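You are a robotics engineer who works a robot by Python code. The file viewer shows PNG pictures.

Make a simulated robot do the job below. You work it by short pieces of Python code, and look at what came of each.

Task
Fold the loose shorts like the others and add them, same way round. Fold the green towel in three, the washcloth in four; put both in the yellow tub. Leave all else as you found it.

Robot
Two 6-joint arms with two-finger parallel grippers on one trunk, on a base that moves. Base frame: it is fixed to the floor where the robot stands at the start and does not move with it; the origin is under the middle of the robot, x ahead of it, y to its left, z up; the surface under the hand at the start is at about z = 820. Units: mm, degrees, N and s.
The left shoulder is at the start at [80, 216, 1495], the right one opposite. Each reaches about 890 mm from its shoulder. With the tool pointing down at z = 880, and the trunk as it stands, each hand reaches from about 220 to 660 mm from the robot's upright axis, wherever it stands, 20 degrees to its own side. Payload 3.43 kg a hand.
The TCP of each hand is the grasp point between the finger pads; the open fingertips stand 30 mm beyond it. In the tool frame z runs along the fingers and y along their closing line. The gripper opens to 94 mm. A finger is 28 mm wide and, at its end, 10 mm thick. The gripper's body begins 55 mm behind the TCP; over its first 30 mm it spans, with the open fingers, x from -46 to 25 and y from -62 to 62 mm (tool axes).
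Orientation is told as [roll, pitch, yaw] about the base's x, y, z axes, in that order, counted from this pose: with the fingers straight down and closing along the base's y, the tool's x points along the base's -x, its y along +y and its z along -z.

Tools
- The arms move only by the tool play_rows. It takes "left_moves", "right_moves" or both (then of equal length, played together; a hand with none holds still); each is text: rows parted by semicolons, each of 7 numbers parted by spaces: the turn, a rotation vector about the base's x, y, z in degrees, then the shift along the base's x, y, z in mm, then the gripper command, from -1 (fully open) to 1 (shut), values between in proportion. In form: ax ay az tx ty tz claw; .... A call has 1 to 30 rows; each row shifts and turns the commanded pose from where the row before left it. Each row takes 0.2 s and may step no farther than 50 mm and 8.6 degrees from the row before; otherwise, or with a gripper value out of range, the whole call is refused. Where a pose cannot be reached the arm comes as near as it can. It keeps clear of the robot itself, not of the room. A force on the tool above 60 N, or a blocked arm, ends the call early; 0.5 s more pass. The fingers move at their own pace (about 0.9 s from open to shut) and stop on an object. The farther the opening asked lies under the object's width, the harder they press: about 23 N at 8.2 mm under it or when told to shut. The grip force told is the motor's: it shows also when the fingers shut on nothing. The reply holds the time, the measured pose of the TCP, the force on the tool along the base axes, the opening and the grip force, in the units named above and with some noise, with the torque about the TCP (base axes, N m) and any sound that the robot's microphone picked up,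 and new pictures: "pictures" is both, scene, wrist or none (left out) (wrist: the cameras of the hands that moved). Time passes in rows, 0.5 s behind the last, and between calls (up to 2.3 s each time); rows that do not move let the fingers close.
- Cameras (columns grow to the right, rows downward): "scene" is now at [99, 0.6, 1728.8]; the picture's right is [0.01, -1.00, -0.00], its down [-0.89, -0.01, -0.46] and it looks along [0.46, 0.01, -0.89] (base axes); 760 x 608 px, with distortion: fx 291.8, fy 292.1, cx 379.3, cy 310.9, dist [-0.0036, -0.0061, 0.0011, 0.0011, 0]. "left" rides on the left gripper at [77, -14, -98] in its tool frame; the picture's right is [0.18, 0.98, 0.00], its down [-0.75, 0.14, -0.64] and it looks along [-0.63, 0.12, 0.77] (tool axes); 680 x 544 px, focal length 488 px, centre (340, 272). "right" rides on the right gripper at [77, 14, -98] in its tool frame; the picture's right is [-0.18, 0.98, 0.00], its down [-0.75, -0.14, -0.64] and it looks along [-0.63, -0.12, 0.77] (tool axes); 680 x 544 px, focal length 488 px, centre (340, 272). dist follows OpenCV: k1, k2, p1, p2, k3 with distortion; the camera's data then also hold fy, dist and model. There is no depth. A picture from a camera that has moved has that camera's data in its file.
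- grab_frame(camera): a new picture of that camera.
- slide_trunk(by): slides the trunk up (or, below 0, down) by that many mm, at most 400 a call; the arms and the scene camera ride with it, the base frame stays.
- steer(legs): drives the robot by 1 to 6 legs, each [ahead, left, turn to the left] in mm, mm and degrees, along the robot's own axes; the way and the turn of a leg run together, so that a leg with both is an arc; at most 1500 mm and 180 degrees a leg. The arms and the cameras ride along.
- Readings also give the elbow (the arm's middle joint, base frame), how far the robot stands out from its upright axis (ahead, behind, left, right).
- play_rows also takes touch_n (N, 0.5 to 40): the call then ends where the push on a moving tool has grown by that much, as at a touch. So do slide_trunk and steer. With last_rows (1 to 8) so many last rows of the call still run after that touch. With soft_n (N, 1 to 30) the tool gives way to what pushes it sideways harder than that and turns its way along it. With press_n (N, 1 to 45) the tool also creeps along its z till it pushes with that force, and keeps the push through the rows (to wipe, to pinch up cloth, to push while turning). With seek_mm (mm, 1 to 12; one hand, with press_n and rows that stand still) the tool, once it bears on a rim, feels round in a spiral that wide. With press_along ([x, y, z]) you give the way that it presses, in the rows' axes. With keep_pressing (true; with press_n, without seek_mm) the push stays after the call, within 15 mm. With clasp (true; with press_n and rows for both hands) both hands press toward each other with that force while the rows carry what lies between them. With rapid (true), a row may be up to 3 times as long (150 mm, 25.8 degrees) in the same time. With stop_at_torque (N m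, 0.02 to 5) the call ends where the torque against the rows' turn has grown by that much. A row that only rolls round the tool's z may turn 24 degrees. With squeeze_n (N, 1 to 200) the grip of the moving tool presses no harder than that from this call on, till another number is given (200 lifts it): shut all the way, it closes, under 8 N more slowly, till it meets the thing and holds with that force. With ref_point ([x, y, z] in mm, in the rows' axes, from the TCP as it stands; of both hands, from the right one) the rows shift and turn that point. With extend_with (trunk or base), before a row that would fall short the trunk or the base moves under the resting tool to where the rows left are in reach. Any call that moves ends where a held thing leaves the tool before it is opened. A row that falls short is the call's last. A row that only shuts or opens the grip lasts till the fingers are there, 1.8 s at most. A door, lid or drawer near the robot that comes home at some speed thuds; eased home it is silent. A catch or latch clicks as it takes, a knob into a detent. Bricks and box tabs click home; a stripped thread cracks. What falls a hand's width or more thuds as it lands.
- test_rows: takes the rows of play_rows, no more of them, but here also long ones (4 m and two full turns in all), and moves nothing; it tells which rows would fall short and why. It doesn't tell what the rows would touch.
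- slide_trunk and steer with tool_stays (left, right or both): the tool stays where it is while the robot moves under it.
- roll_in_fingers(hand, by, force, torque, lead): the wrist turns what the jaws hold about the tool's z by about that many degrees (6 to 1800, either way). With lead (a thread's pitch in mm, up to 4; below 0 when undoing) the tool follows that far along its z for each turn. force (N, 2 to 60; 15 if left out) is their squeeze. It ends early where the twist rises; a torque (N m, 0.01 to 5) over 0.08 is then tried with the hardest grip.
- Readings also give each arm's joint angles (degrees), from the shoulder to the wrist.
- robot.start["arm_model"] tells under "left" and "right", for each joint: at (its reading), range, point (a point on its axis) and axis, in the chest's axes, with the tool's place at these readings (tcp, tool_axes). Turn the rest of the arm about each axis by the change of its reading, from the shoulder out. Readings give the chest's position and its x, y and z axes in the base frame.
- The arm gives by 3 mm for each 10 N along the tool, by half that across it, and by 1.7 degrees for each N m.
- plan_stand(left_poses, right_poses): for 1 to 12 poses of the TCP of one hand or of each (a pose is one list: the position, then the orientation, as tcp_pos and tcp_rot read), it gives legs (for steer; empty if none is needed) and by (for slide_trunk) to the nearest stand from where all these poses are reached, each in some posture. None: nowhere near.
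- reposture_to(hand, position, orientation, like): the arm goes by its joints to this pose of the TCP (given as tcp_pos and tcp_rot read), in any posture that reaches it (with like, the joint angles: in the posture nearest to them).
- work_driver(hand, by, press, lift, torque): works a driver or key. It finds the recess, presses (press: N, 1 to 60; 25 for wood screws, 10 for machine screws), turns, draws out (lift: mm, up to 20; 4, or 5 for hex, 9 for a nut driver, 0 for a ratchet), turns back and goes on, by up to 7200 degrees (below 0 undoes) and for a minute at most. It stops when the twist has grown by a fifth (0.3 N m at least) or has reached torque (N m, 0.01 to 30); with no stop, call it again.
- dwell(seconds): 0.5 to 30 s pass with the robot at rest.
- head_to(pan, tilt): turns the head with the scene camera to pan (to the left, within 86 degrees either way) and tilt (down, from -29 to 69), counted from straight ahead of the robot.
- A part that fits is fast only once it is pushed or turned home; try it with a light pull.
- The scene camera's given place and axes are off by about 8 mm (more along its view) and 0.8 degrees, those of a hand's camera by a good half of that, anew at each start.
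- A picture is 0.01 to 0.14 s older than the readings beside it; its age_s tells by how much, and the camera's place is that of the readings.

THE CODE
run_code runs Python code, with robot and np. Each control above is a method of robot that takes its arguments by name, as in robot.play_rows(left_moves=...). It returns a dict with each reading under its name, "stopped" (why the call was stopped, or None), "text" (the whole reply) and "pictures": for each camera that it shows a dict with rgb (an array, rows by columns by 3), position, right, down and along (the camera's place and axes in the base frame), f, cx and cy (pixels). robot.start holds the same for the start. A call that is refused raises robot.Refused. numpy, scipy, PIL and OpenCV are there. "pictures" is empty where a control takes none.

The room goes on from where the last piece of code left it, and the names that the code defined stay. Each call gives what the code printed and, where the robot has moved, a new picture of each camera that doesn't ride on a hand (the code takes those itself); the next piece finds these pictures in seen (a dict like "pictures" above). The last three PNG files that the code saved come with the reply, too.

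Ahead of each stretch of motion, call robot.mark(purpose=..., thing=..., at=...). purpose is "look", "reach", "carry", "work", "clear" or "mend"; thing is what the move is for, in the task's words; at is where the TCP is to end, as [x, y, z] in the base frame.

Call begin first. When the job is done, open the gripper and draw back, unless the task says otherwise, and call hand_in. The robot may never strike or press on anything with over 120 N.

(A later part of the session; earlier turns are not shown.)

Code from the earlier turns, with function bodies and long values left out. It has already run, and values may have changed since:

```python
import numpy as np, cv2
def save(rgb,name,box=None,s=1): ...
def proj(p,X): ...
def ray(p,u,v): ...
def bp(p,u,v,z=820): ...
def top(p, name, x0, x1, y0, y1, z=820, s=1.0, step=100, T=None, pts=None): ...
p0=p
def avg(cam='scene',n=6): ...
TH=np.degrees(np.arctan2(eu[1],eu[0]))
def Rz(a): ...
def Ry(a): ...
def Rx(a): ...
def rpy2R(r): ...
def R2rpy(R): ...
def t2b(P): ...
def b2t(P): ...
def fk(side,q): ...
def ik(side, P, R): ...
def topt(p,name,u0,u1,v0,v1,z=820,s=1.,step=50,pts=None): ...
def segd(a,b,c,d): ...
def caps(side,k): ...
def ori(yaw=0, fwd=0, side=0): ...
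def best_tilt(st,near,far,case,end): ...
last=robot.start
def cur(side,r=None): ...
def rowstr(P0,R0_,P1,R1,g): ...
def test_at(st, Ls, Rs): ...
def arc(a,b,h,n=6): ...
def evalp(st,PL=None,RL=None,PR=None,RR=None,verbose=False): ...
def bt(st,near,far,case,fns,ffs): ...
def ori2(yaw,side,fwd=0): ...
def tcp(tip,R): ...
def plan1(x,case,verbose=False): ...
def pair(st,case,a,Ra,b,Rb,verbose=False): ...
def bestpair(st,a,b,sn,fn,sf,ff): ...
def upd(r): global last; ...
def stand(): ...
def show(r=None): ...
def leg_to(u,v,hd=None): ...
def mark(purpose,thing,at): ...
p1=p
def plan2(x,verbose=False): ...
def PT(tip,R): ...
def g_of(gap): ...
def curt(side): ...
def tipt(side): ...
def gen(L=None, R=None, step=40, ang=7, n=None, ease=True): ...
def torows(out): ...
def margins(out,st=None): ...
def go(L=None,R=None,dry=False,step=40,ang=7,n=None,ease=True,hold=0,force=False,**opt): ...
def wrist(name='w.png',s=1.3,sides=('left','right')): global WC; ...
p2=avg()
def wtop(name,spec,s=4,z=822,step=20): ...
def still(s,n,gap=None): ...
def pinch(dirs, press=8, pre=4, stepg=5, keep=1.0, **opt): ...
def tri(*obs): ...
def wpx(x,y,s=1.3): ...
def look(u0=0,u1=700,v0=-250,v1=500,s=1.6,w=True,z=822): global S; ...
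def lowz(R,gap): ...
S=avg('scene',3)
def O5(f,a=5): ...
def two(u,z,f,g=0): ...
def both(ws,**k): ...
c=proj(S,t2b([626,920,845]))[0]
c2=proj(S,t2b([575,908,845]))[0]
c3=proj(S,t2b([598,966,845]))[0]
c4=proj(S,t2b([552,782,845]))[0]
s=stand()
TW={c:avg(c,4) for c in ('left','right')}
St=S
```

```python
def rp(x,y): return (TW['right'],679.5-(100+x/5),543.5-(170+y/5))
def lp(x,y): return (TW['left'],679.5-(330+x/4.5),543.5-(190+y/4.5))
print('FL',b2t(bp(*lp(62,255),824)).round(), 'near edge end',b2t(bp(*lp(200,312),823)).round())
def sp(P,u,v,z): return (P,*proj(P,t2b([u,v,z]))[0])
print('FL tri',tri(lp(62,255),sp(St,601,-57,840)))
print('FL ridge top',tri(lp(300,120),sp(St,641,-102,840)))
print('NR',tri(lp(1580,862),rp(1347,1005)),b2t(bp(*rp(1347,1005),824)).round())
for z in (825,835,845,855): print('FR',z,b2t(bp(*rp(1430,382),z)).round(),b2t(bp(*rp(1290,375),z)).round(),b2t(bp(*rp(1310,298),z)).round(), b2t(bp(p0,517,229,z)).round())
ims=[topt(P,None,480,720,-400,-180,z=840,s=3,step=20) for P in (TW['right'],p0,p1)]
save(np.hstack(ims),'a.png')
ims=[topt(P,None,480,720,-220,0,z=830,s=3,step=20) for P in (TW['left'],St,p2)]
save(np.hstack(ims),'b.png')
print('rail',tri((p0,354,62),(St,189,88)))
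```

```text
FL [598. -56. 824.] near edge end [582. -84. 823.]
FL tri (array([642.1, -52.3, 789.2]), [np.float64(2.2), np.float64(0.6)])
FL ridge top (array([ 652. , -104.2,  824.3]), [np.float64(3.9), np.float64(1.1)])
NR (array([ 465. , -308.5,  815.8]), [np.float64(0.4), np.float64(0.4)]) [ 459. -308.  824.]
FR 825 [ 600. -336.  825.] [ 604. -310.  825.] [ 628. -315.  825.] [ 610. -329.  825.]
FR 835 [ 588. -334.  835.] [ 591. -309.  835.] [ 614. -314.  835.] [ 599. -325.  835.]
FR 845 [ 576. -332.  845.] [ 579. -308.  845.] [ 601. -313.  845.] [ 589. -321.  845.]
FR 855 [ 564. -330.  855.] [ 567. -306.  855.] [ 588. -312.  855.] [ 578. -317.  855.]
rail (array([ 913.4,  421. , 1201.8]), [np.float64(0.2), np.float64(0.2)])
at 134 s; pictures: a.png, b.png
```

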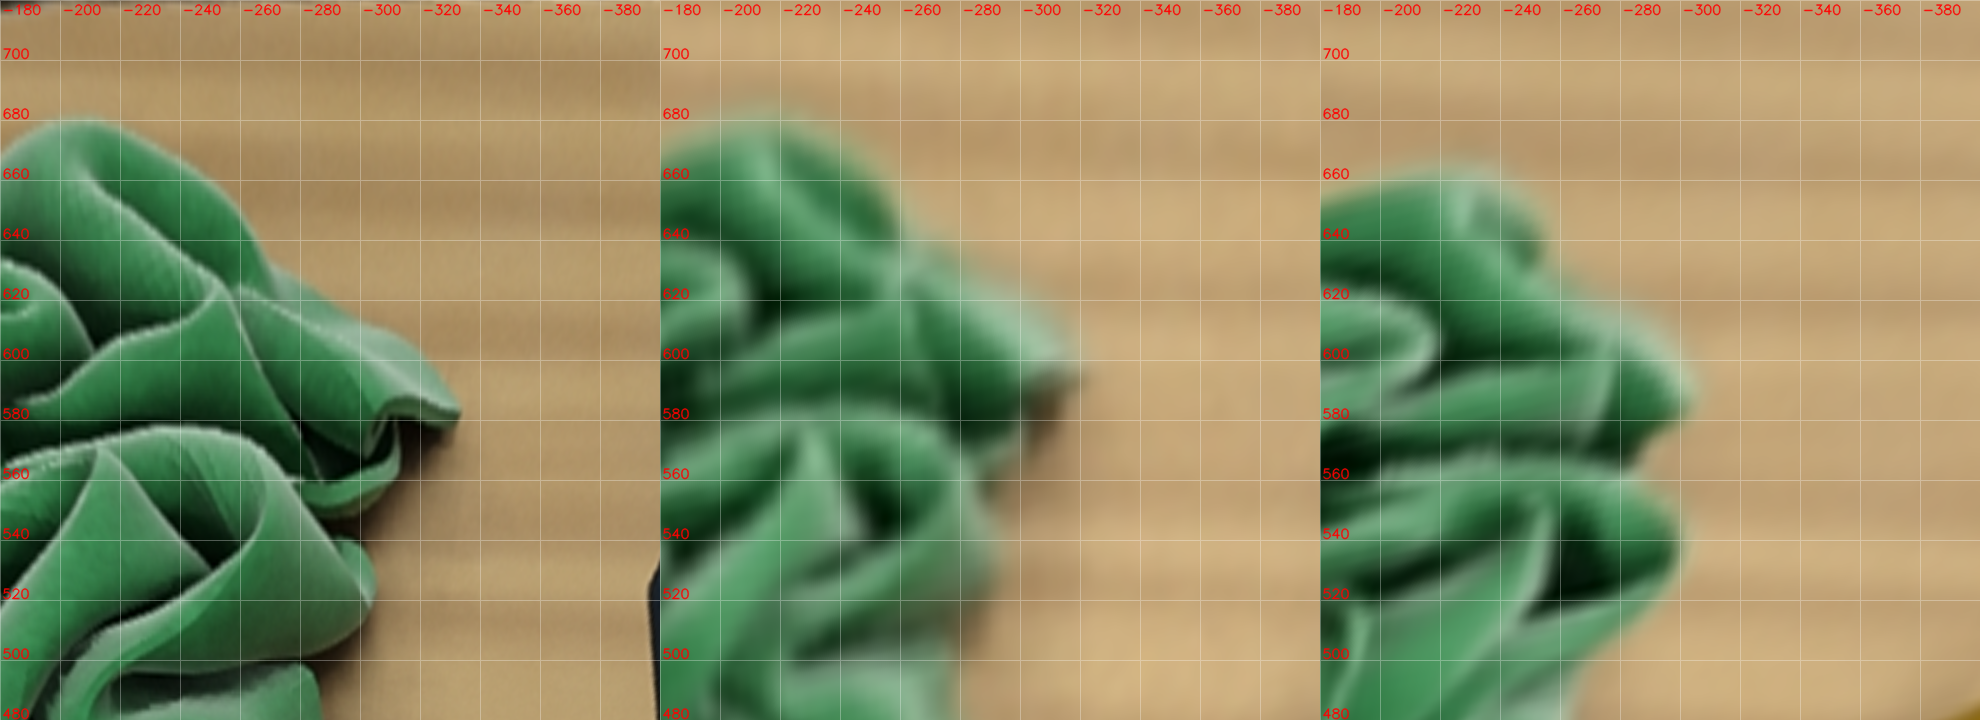

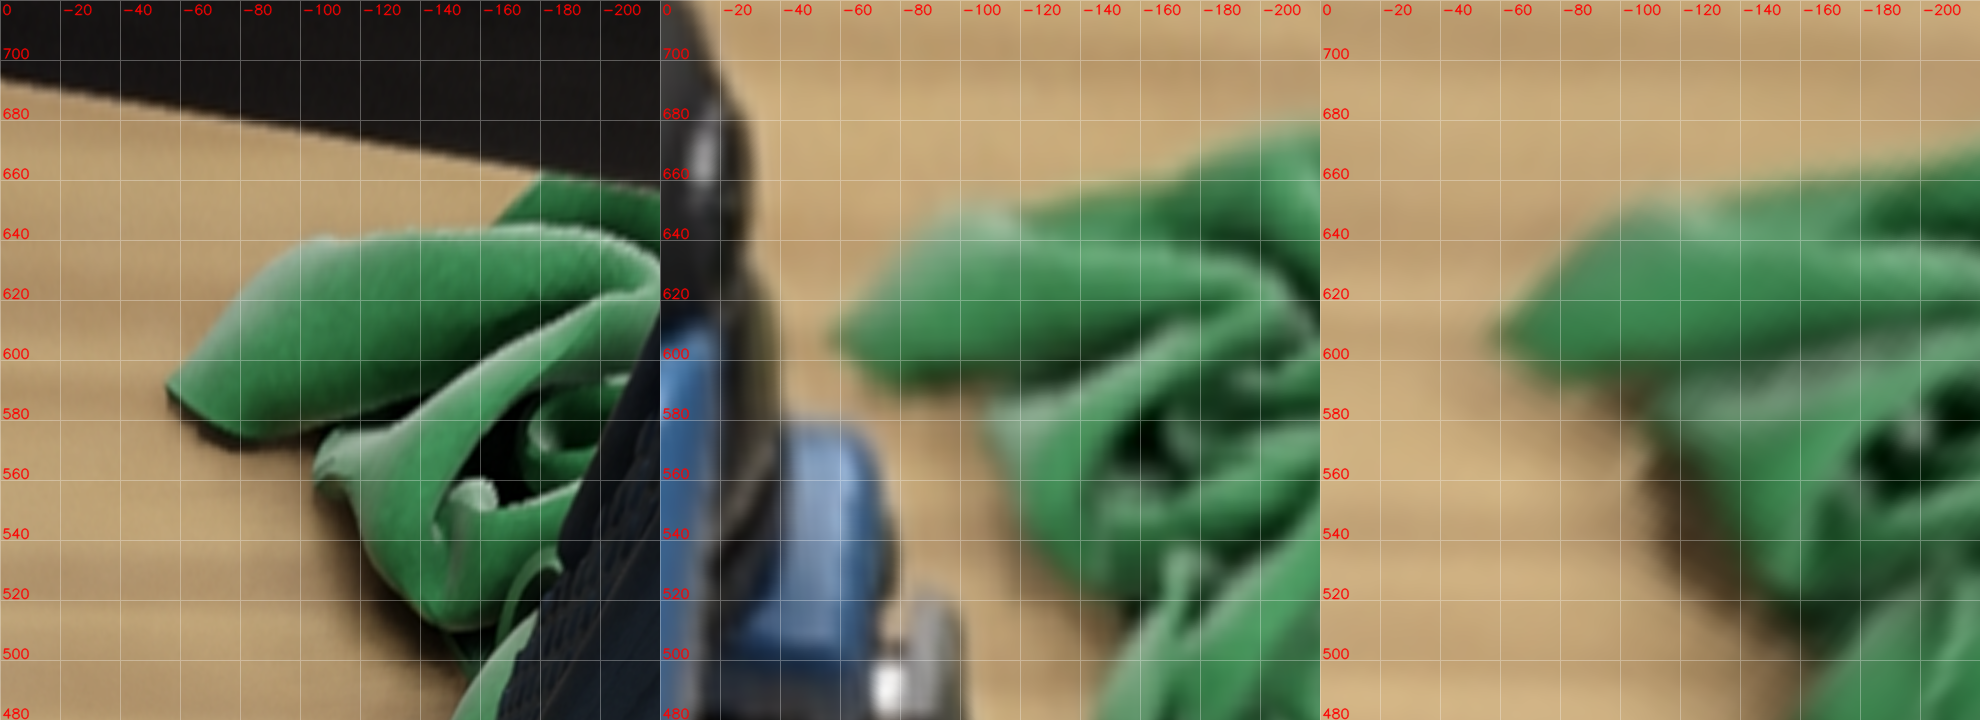

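```python
def OL(f,a=0,sd=0): return Rz(a)@ori2(-90,sd,f)
def OR(f,a=0,sd=0): return Rz(a)@ori2(90,sd,f)
st=(-163,-185,0,1210)
for z in (825,870): print(evalp(st,*PT([600,-84,z],OL(12)),*PT([596,-316,z],OR(12)),verbose=True))
mark('reach','green towel',[594,-84,905])
r=upd(robot.steer(legs=[leg_to(-164,-190,0)])); show()
dz=last['chest position'][2]-1210
r=go(L=[([598,-84,878+dz],OL(12),58)],R=[([594,-316,878+dz],OR(12),58)],step=35,ang=8)
if r:
    r=upd(robot.slide_trunk(by=-dz)); show(); wrist()
    wtop('b.png',dict(left=(600,-110,90),right=(600,-290,90)),s=4.5,z=828)
```

```text
left [-10.  57.   0.  41.  -2. -86. -80.] 9.4 elbow [ 237.  -27. 1046.] D 663 torso 51
right [ -8.  55.   0.  46.  -2. -89. -82.] 13.6 elbow [ 231. -358. 1031.] D 655 torso 51
clear 142
9.421469198119496
left [-10.  59.   0.  47.  -2. -93. -80.] 14.0 elbow [ 240.  -28. 1053.] D 654 torso 51
right [ -8.  56.   0.  51.  -2. -96. -83.] 18.2 elbow [ 236. -358. 1040.] D 646 torso 51
clear 142
13.95944054656826
t 135.4 stop None stand [-1.6310e+02 -1.9020e+02  4.0000e-01  1.4303e+03]
left tcp [ 356.6  -80.9 1028.4] tip [360.7 -80.8 998.7] z [ 0.14  0.   -0.99] y [0.14 0.99 0.02] F [-1.4, -0.4, -2.5] gap 94.1 grip 0.1
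right tcp [ 358. -301. 1028.] tip [ 362.1 -301.   998.3] z [ 0.14  0.   -0.99] y [-0.14  0.99 -0.02] F [0.4, -0.5, 0.4] gap 93.7 grip 0.0
rows 12 margins [0, 1, 1, 1, 2, 3, 5, 6, 8, 11, 13, 15, 15]
t 138.4 stop None stand [-1.6340e+02 -1.9000e+02  4.0000e-01  1.4303e+03]
left tcp [ 588.9  -82.3 1129.1] tip [ 595.   -82.4 1099.7] z [ 0.2  -0.   -0.98] y [0.98 0.   0.2 ] F [-0.8, -1.2, -1.5] gap 56.9 grip 0.1
right tcp [ 585.4 -314.  1129.2] tip [ 591.6 -313.9 1099.9] z [ 0.21  0.   -0.98] y [-0.98 -0.   -0.21] F [0.3, -1.1, 0.5] gap 57.5 grip 0.1
left joints allow a turn about the tool's z of: [90.0, -250.0]
right joints allow a turn about the tool's z of: [250.0, -90.0]
t 141.5 stop None stand [-1.6340e+02 -1.9000e+02  4.0000e-01  1.2106e+03]
left tcp [589.  -82.3 909. ] tip [595.1 -82.4 879.6] z [ 0.2  -0.   -0.98] y [0.98 0.   0.2 ] F [0.6, -1.1, -0.7] gap 56.9 grip 0.1
right tcp [ 584.8 -314.1  910.1] tip [ 591.  -314.1  880.8] z [ 0.21  0.   -0.98] y [-0.98 -0.   -0.21] F [0.4, -0.5, 0.6] gap 57.5 grip 0.0
at 142 s; pictures: scene, w.png, b.png
```

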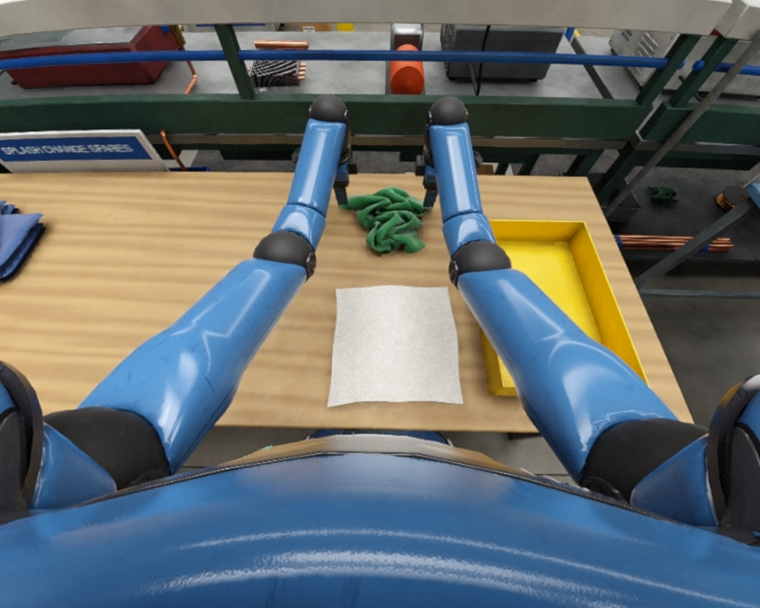

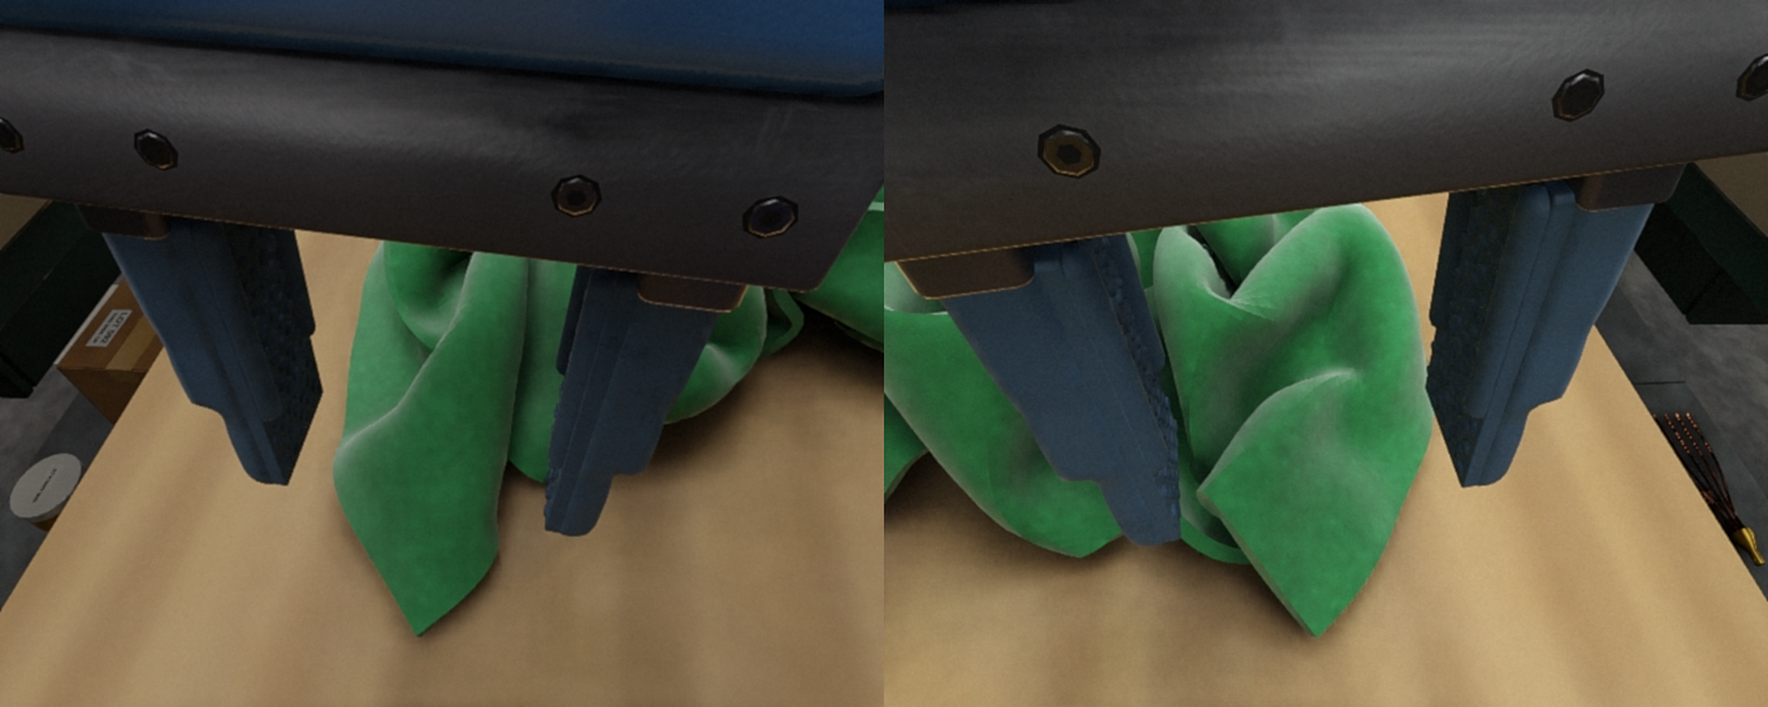

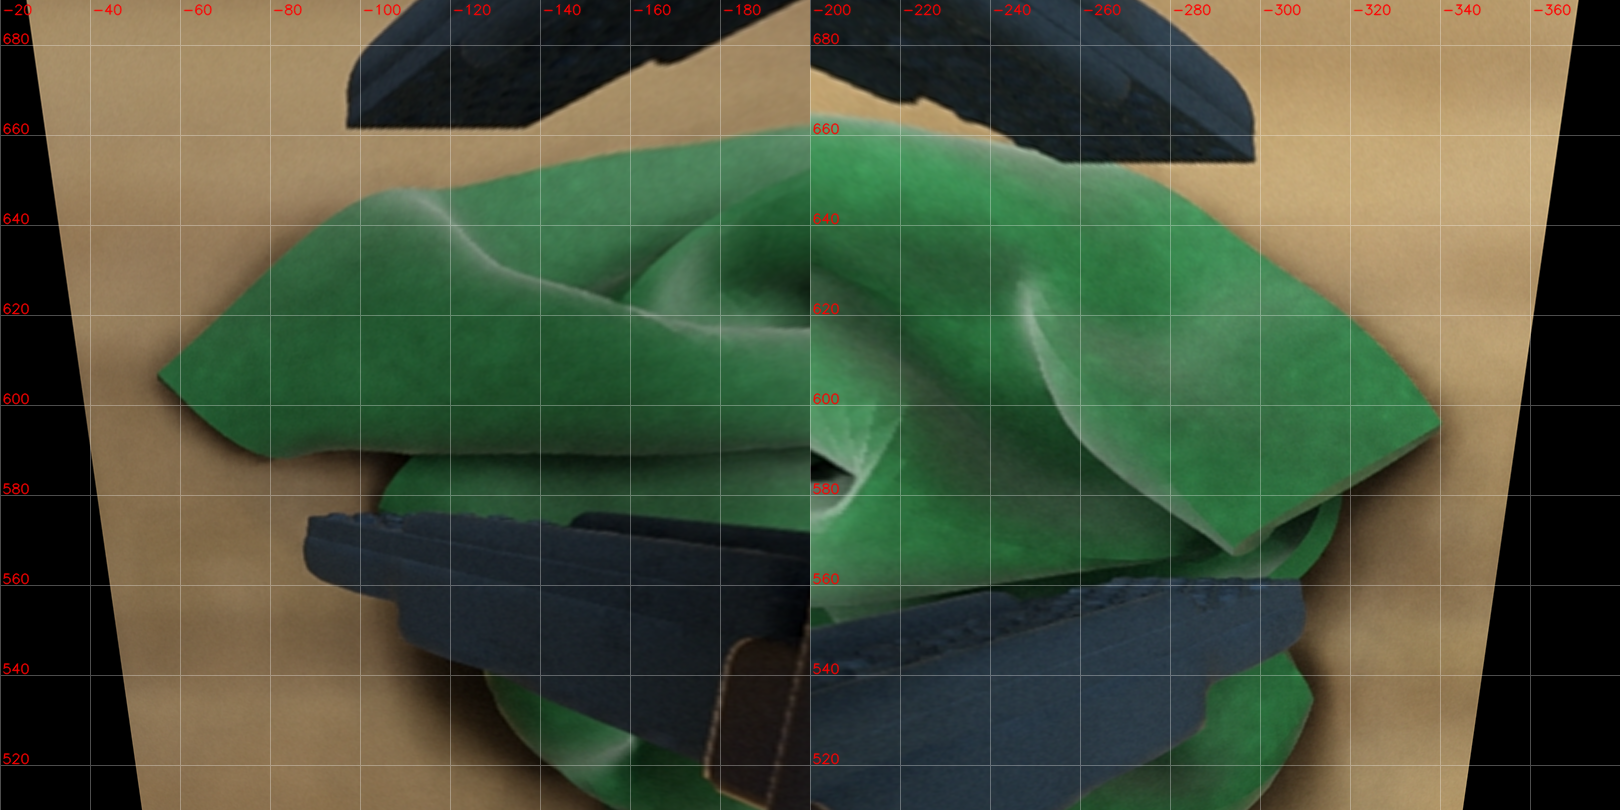

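```python
mark('reach','green towel',[600,-80,853])
r=go(L=[([607,-80,845],OL(12),54),([607,-80,828.5],OL(12),54)],R=[([604,-320,845],OR(12,15),50),([604,-320,828],OR(12,15),50)],step=14)
if r:
    r=go(L=[([607,-80,824.5],OL(12),10),([607,-80,824],OL(12),0)],R=[([604,-320,824.5],OR(12,15),10),([604,-320,824],OR(12,15),0)],n=9,ease=False,hold=3)
    wrist()
```

```text
rows 5 margins [16, 14, 11, 8, 7, 6]
t 143.1 stop None stand [-1.6330e+02 -1.9000e+02  4.0000e-01  1.2107e+03]
left tcp [600.5 -79.  857.9] tip [606.9 -79.1 828.6] z [ 0.21 -0.   -0.98] y [0.98 0.   0.21] F [-1.6, -1.1, 1.3] gap 54.0 grip 0.0
right tcp [ 598.5 -321.2  858.9] tip [ 604.6 -319.5  829.6] z [ 0.2   0.06 -0.98] y [-0.95 -0.25 -0.21] F [0.0, 0.6, 7.3] gap 50.4 grip 0.0
left joints allow a turn about the tool's z of: [90.0, -250.0]
right joints allow a turn about the tool's z of: [270.0, -70.0]
rows 9 margins [7, 7, 6, 6, 6, 6, 6, 6, 6, 6]
t 146.3 stop None stand [-1.6330e+02 -1.9000e+02  4.0000e-01  1.2106e+03]
left tcp [600.  -80.5 854.6] tip [606.4 -80.5 825.3] z [ 0.21  0.   -0.98] y [0.98 0.   0.21] F [0.2, -0.4, 2.8] gap 4.8 grip 23.1
right tcp [ 598.5 -321.5  855.3] tip [ 604.9 -319.9  826. ] z [ 0.22  0.05 -0.98] y [-0.94 -0.26 -0.22] F [1.3, -0.6, 10.0] gap 4.8 grip 23.0
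left joints allow a turn about the tool's z of: [90.0, -250.0]
right joints allow a turn about the tool's z of: [270.0, -70.0]
at 146 s; pictures: scene, w.png
```

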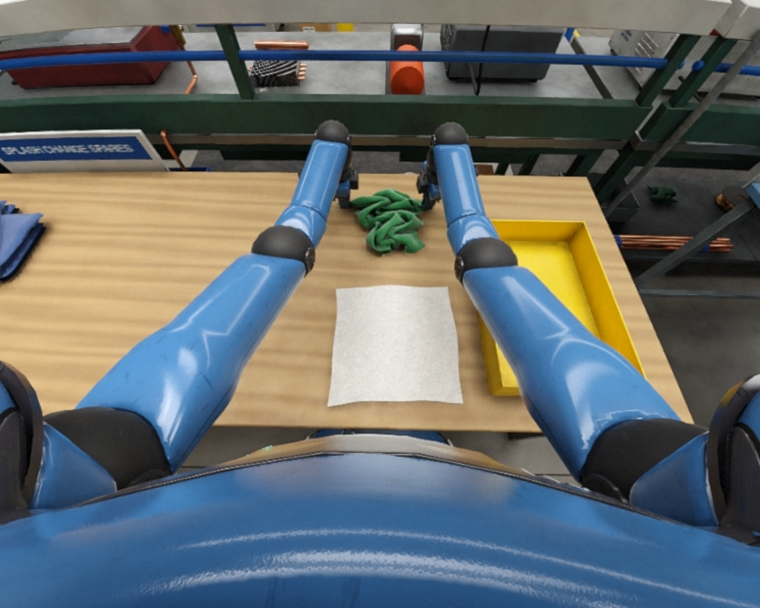

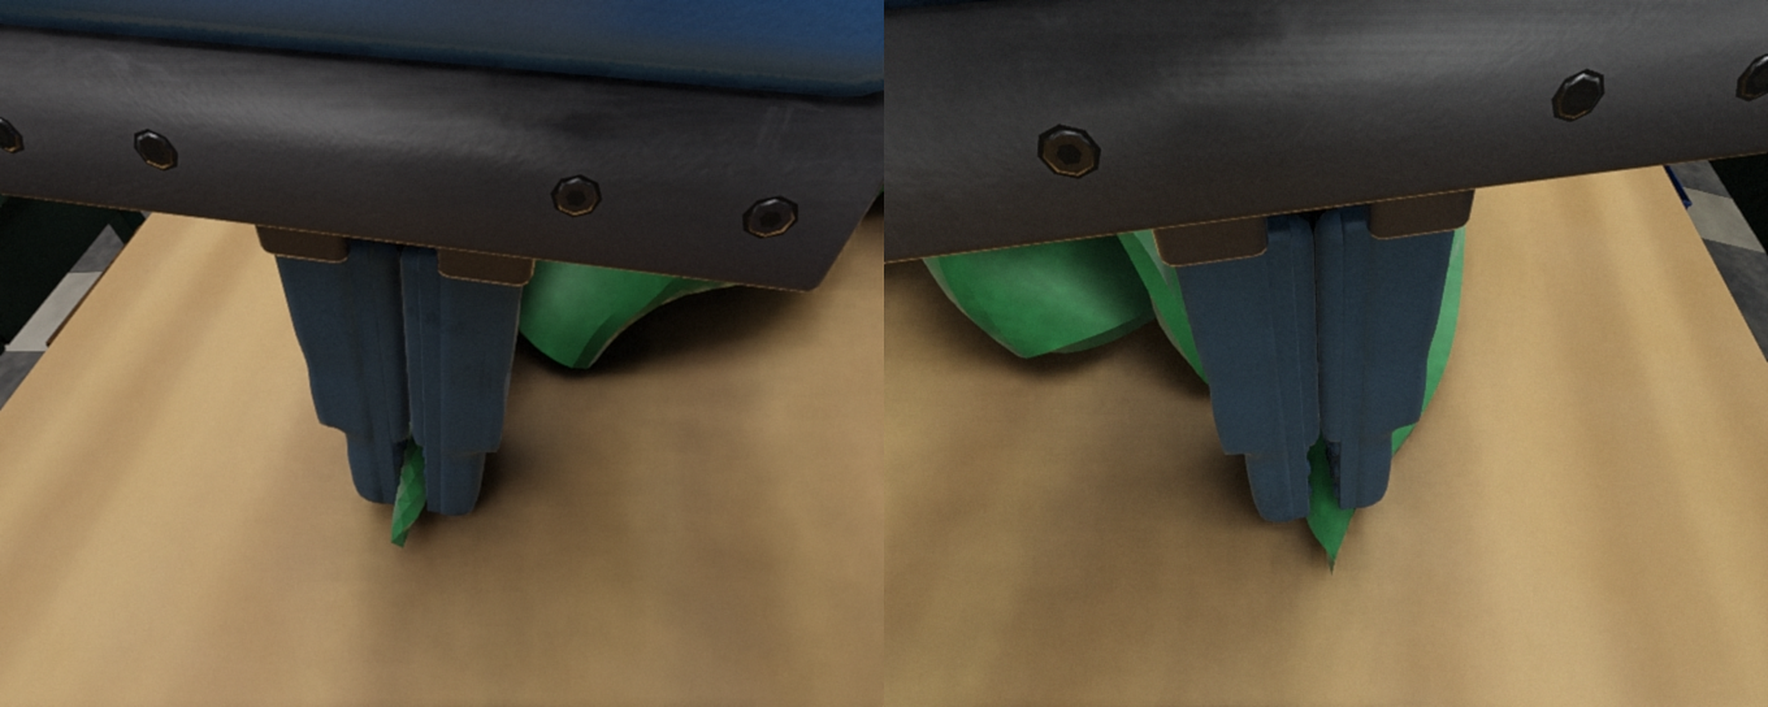

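```python
mark('work','green towel',[600,-80,1138])
r=upd(robot.slide_trunk(by=284)); show()
wrist(); S=avg('scene',2); save(S['rgb'],'b.png',(270,130,510,330),6)
```

```text
t 150.3 stop None stand [-1.6330e+02 -1.9000e+02  4.0000e-01  1.4945e+03]
left tcp [ 601.1  -80.5 1135.5] tip [ 607.3  -80.4 1106.2] z [ 0.21  0.   -0.98] y [ 0.98 -0.    0.21] F [-0.8, -2.2, -2.2] gap 4.8 grip 23.3
right tcp [ 598.6 -321.5 1133.6] tip [ 604.7 -320.  1104.3] z [ 0.2   0.05 -0.98] y [-0.94 -0.26 -0.21] F [0.4, -0.7, 0.2] gap 4.4 grip 23.6
at 151 s; pictures: scene, w.png, b.png
```

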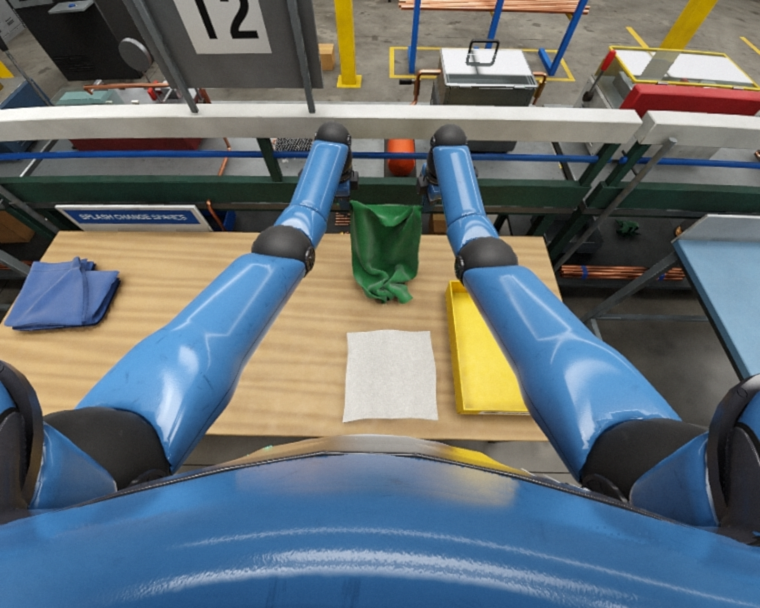

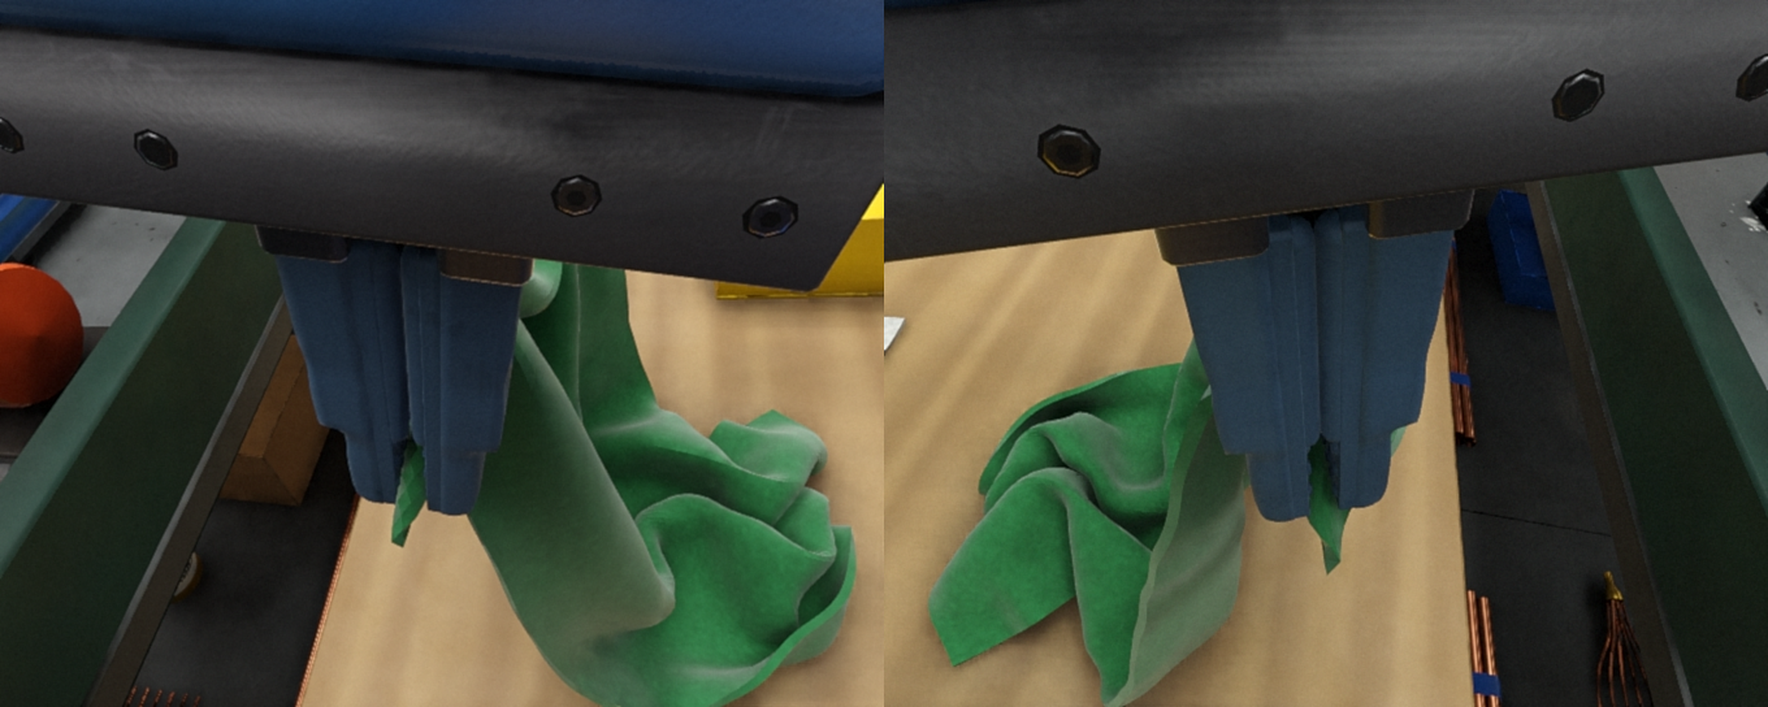

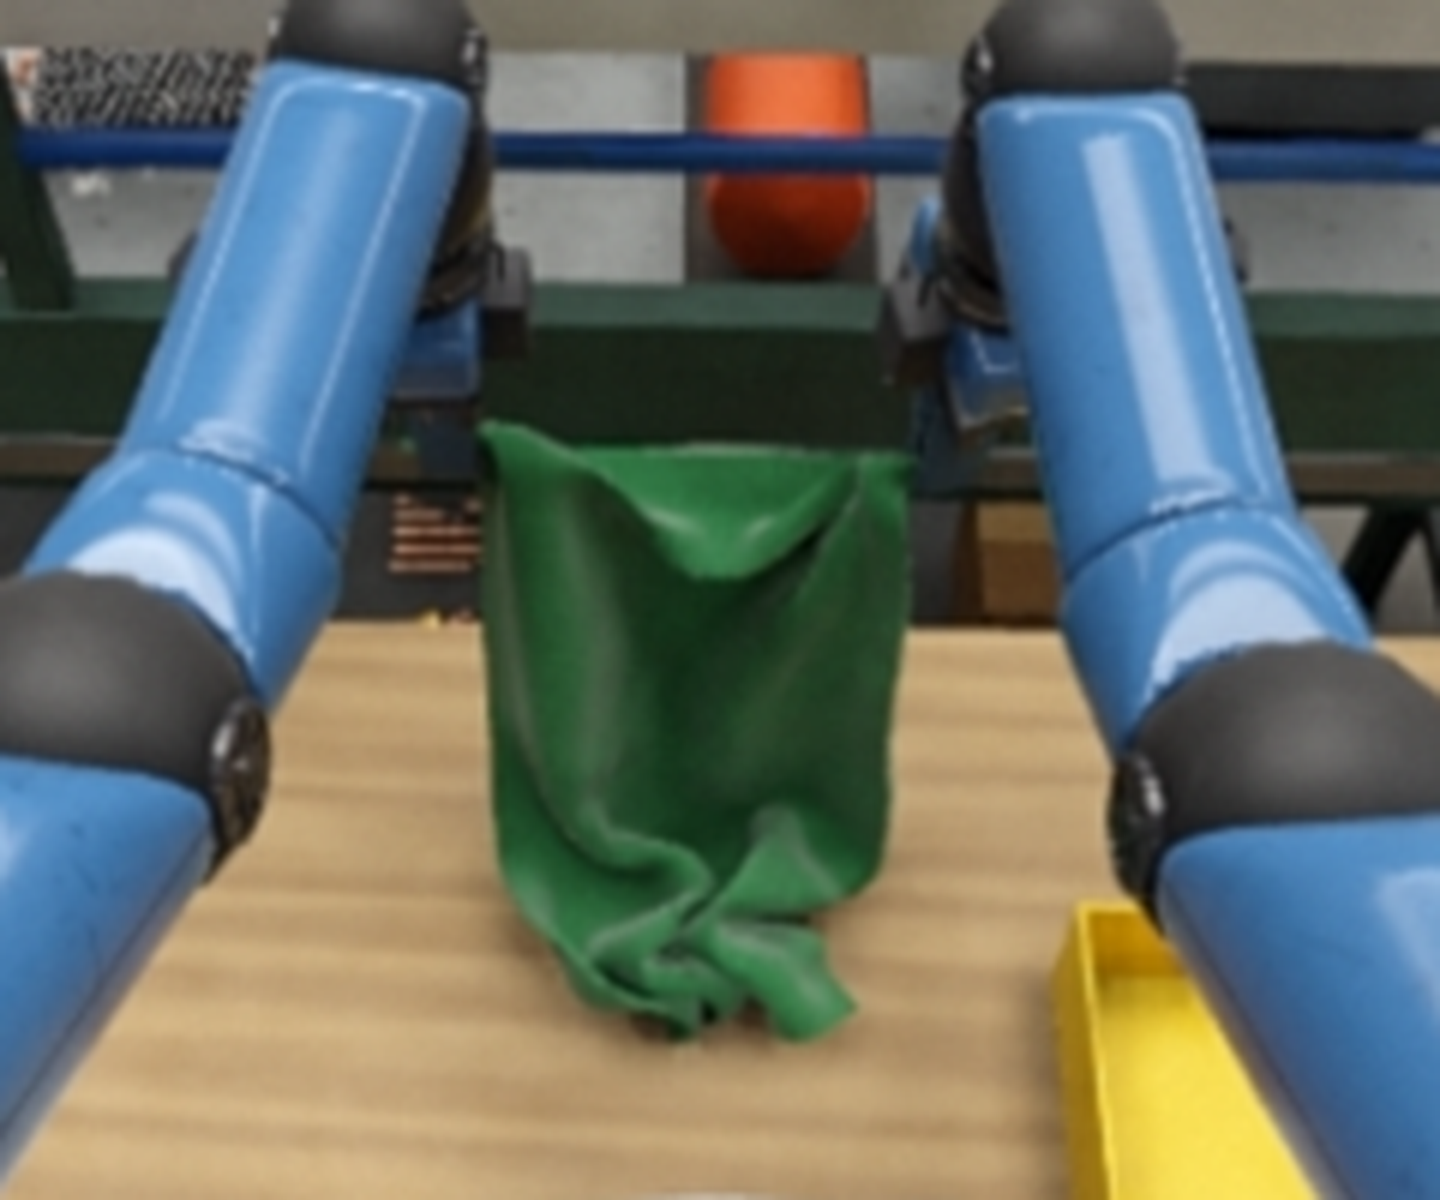

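```python
mark('work','green towel',[530,-57,1440])
r=go(L=[([590,-68,1270],OL(42),0),([560,-57,1430],OL(68),0)],R=[([590,-332,1270],OR(42,7),0),([560,-343,1430],OR(68,0),0)],step=30,ang=6)
wrist(); S=avg('scene',2); save(S['rgb'],'b.png',(230,60,530,330),5)
```

```text
rows 13 margins [5, 14, 23, 23, 22, 22, 22, 22, 23, 24, 25, 25, 26, 26]
t 154.4 stop None stand [-1.6340e+02 -1.9000e+02  4.0000e-01  1.4945e+03]
left tcp [ 531.8  -58.8 1442.7] tip [ 559.6  -59.1 1431.4] z [ 0.93 -0.01 -0.38] y [0.38 0.   0.93] F [-2.4, -6.0, -1.5] gap 4.8 grip 23.0
right tcp [ 530.3 -341.5 1443. ] tip [ 558.1 -341.  1431.7] z [ 0.93  0.02 -0.38] y [-0.38  0.   -0.93] F [1.0, 5.3, -0.4] gap 4.2 grip 23.6
left joints allow a turn about the tool's z of: [80.0, -250.0]
right joints allow a turn about the tool's z of: [250.0, -80.0]
at 158 s; pictures: scene, w.png, b.png
```

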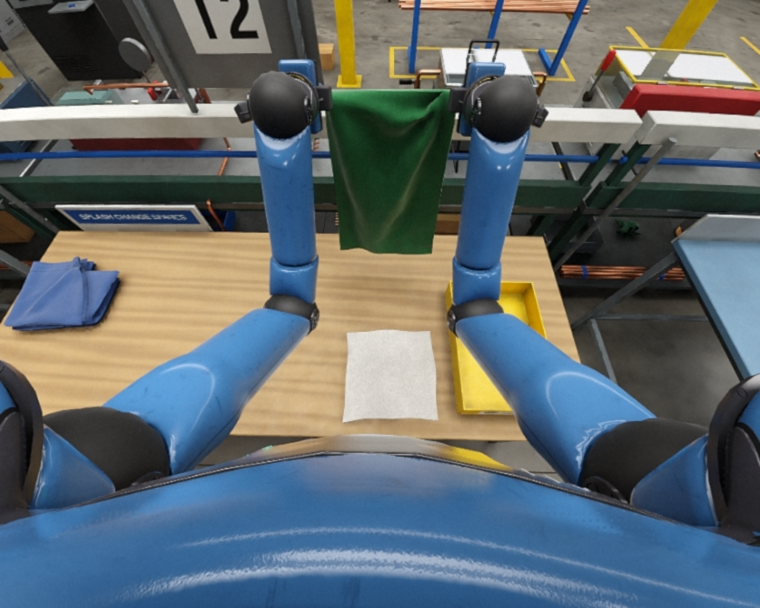

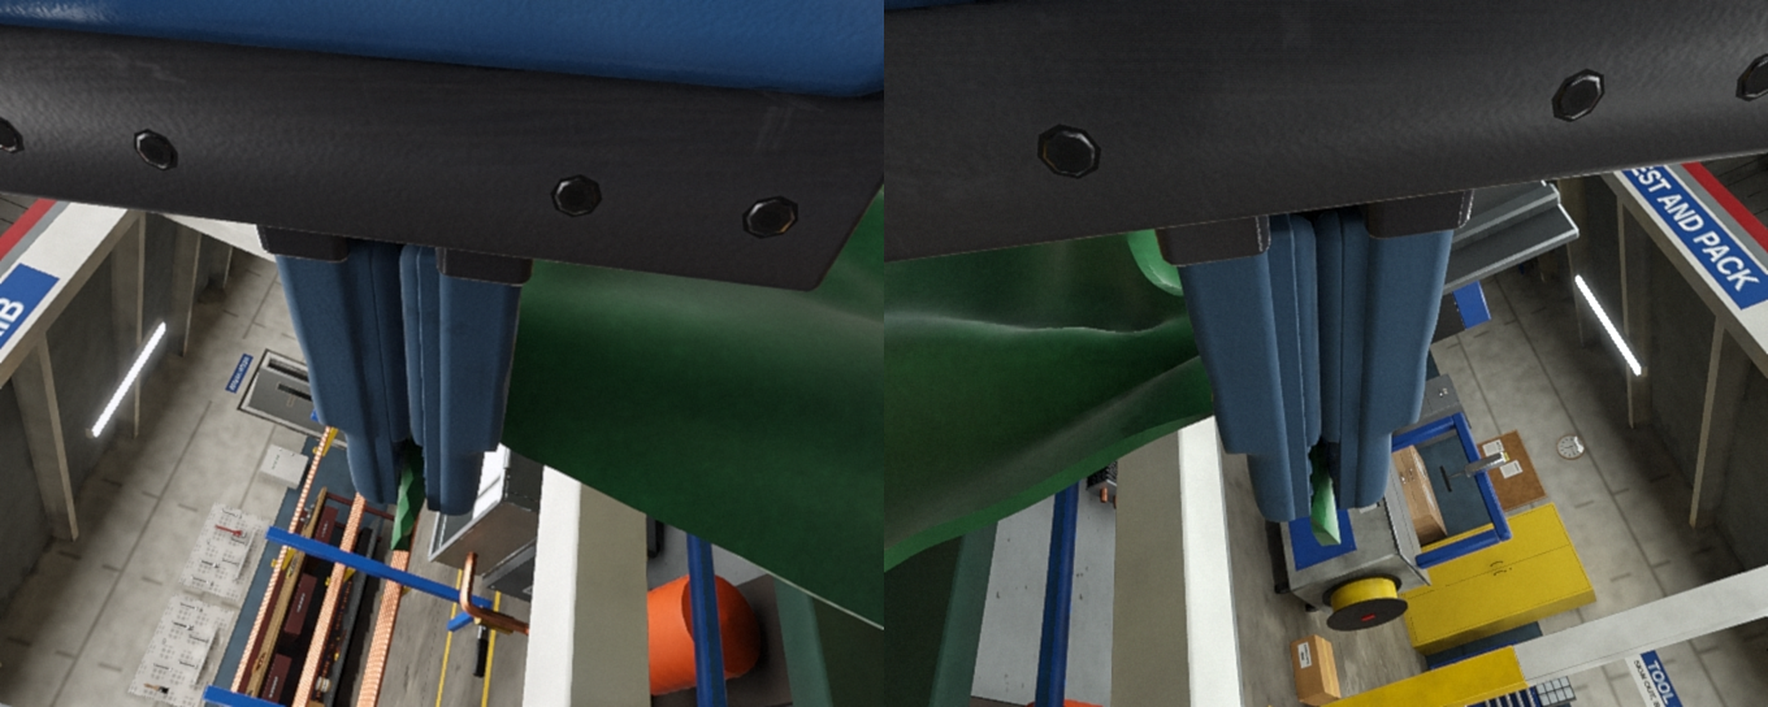

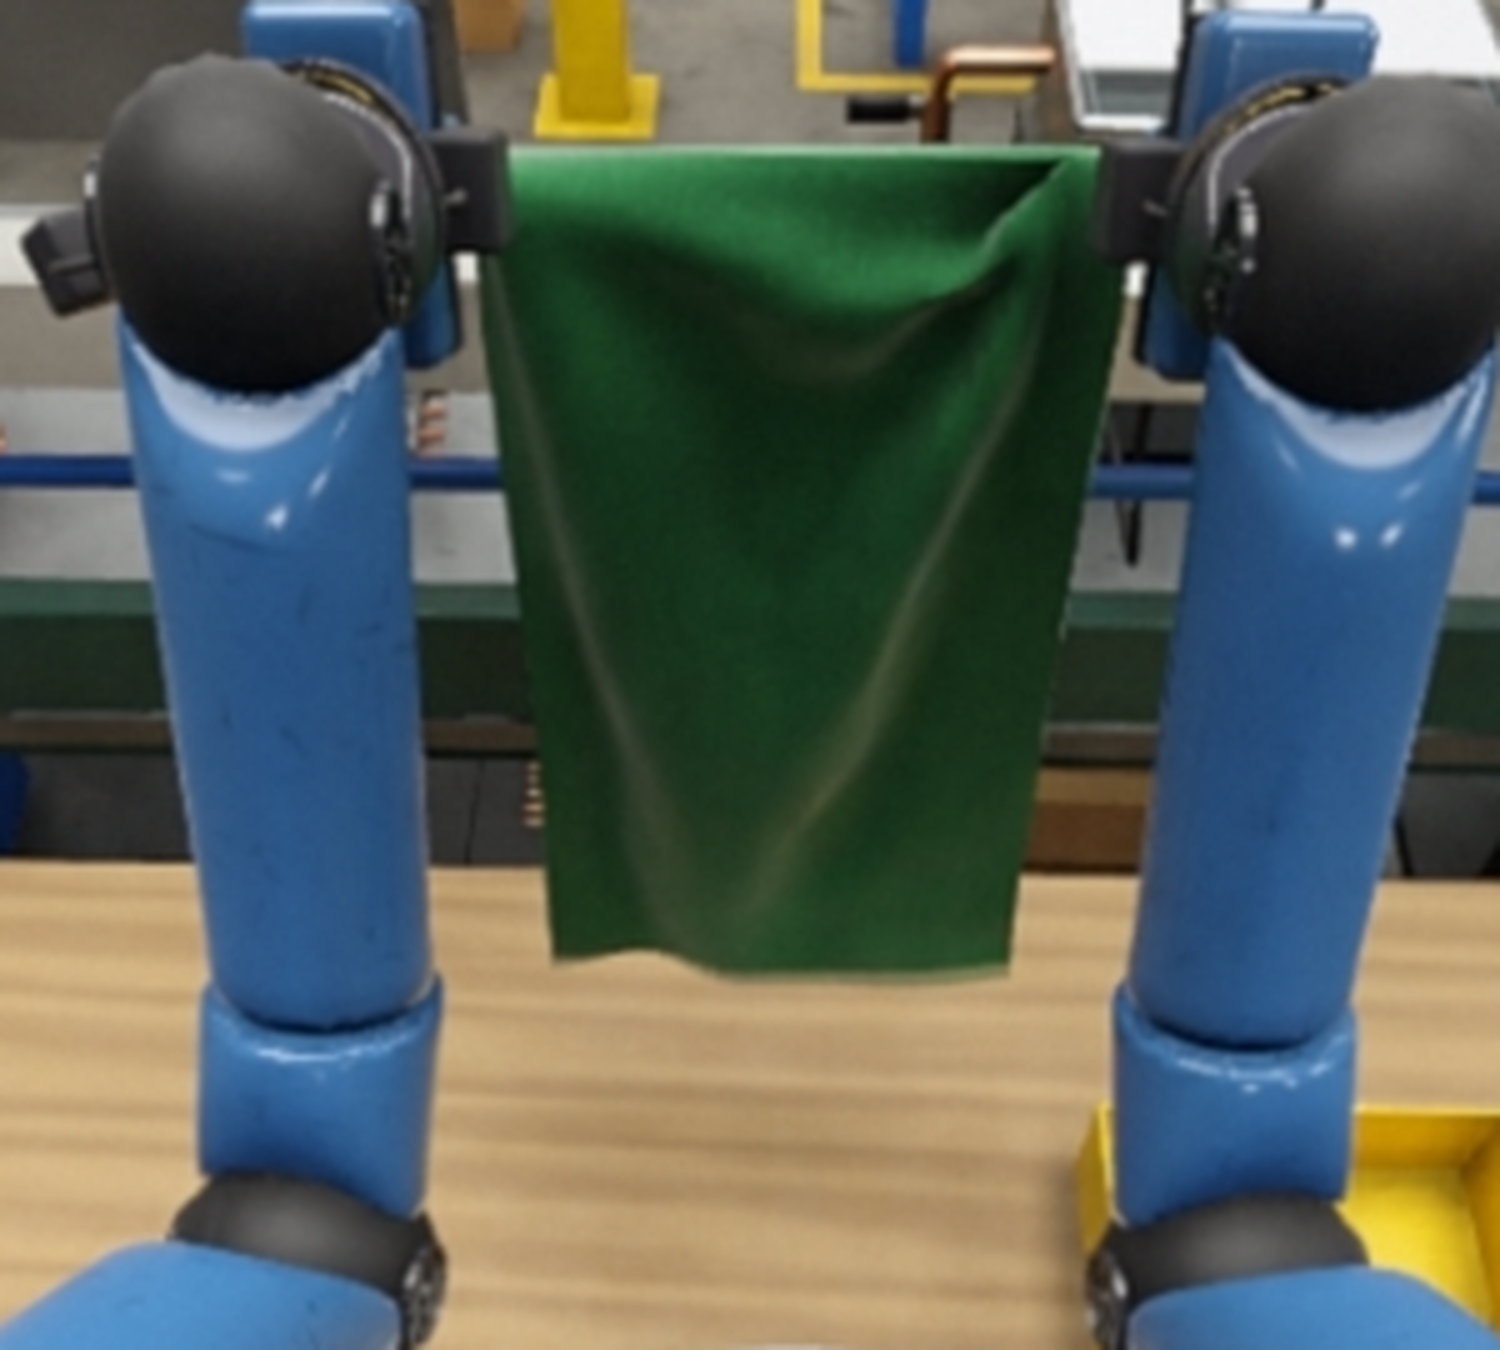

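```python
def bpu(P,x,y,u):
    o=b2t(P['position']); d=Rz(-TH)@ray(P,x,y); return (o+d*(u-o[0])/d[0]).round()
for u in (540,555,570): print(u,bpu(S,340.5,253,u),bpu(S,431.5,255,u),bpu(S,385,89.5,u))
# tub
for n,(x,y) in dict(FL=(551,255),FR=(635,256.5),NR=(691,384.5),NL=(587,383)).items(): print(n)
topt(p2,'a.png',0,700,-900,-300,z=820,s=1.5)
print(tri((p0,549.5,243.5),(p2,559,168)),tri((p0,629,257.5),(p2,639,231)))
```

```text
540 [540. -54. 973.] [ 540. -351.  968.] [ 540. -191. 1445.]
555 [555. -51. 955.] [ 555. -355.  949.] [ 555. -191. 1438.]
570 [570. -48. 936.] [ 570. -359.  930.] [ 570. -191. 1431.]
FL
FR
NR
NL
(array([ 287.6, -308.6, 1133.9]), [np.float64(10.9), np.float64(9.5)]) (array([  43.7, -299.3, 1247.5]), [np.float64(51.2), np.float64(38.7)])
at 158 s; pictures: a.png
```

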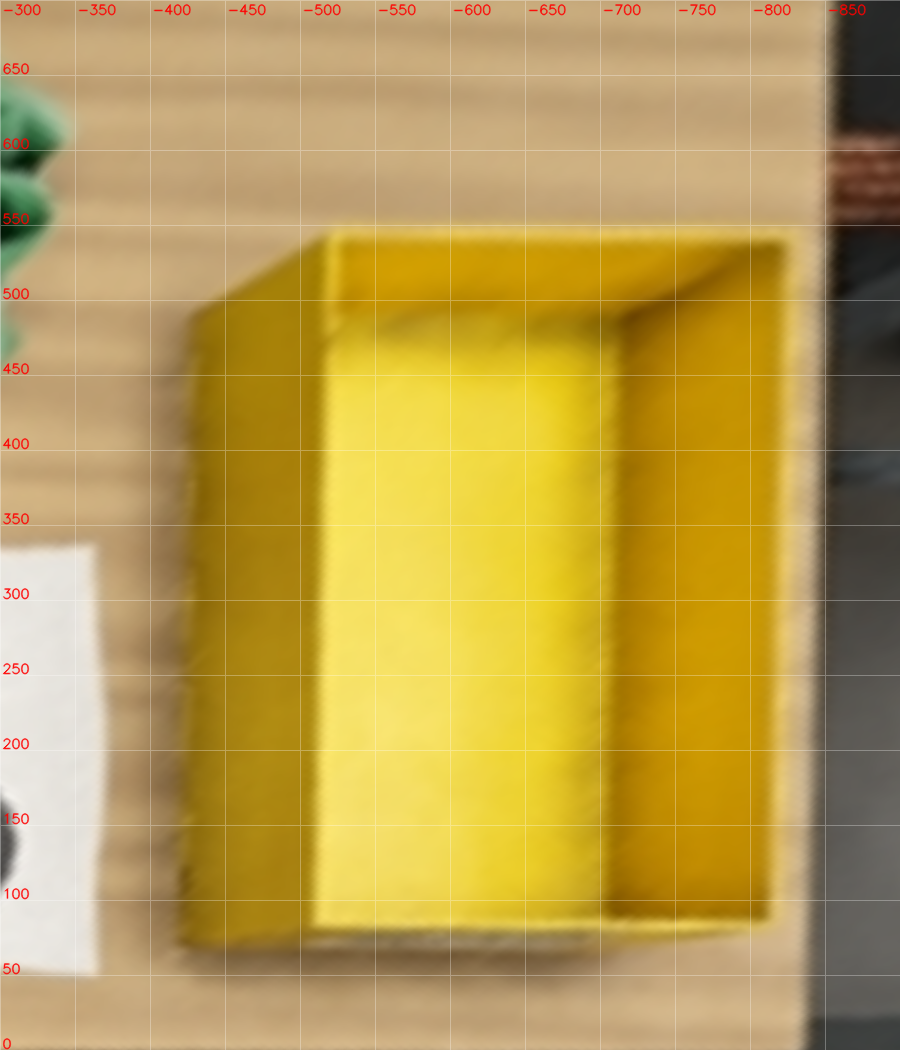

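```python
VC=110; HW=137
def tw(u,z,f,g=0,hw=None,vc=None):
    hw=HW if hw is None else hw; vc=VC if vc is None else vc
    return ([u,vc+hw,z],OL(f),g),([u,vc-hw,z],OR(f),g)
for st in ((-185,VC,0,1400),(-185,VC,0,1370),(-215,VC,0,1370)):
    print(st,[round(evalp(st,*PT(*w[0][:2]),*PT(*w[1][:2]))) for w in (tw(590,1330,68),tw(400,1170,55),tw(180,965,35),tw(230,960,22),tw(300,900,0),tw(360,845,-20),tw(510,826,0),tw(510,826,10),tw(370,970,30),tw(205,850,60))])
mark('carry','green towel',[560,VC+HW,1345])
r=go(L=[([600,-63,1431],OL(68),0)],R=[([600,-337,1431],OR(68),0)],step=15)
r=upd(robot.steer(legs=[leg_to(-185,VC+10,0)])); show()
r=upd(robot.slide_trunk(by=-100)); show()
S=avg('scene',2); save(S['rgb'],'b.png',(230,60,530,330),5)
```

```text
(-185, 110, 0, 1400) [26, 13, 5, 13, 3, 9, -12, 4, 23, 23]
(-185, 110, 0, 1370) [26, 12, 1, 7, -2, 3, -6, 12, 18, 23]
(-215, 110, 0, 1370) [26, 17, 4, 7, 0, 9, -19, -2, 20, 24]
rows 4 margins [26, 26, 26, 26, 26]
t 159.8 stop None stand [-1.6330e+02 -1.9000e+02  4.0000e-01  1.4945e+03]
left tcp [ 572.6  -61.3 1442.2] tip [ 600.4  -61.  1430.9] z [ 0.93  0.01 -0.38] y [0.38 0.   0.93] F [-3.0, -3.4, 0.0] gap 4.8 grip 23.9
right tcp [ 573.9 -338.  1441. ] tip [ 601.8 -338.3 1429.8] z [ 0.93 -0.01 -0.37] y [-0.37 -0.   -0.93] F [-1.3, 1.3, -2.4] gap 4.2 grip 22.4
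left joints allow a turn about the tool's z of: [80.0, -250.0]
right joints allow a turn about the tool's z of: [250.0, -80.0]
t 163.1 stop None stand [-1.8640e+02  1.2890e+02 -3.0000e-01  1.4946e+03]
left tcp [ 555.4  251.4 1441.7] tip [ 583.2  251.5 1430.4] z [ 0.93  0.   -0.38] y [ 0.38 -0.    0.93] F [-1.8, -5.7, -0.5] gap 4.8 grip 22.8
right tcp [ 553.1  -25.3 1441.3] tip [ 580.9  -25.9 1430.1] z [ 0.93 -0.02 -0.37] y [-0.37 -0.   -0.93] F [-0.3, 3.2, -2.1] gap 4.2 grip 23.0
t 165.4 stop None stand [-1.8620e+02  1.2860e+02 -3.0000e-01  1.3944e+03]
left tcp [ 555.4  248.7 1342.4] tip [ 583.1  248.7 1331. ] z [ 0.93  0.   -0.38] y [ 0.38 -0.    0.93] F [-2.1, -3.2, -0.2] gap 4.8 grip 23.1
right tcp [ 553.1  -27.2 1342.2] tip [ 580.9  -27.9 1331. ] z [ 0.93 -0.02 -0.37] y [-0.37  0.   -0.93] F [-0.1, 1.8, -2.0] gap 4.2 grip 23.3
at 167 s; pictures: scene, b.png
```

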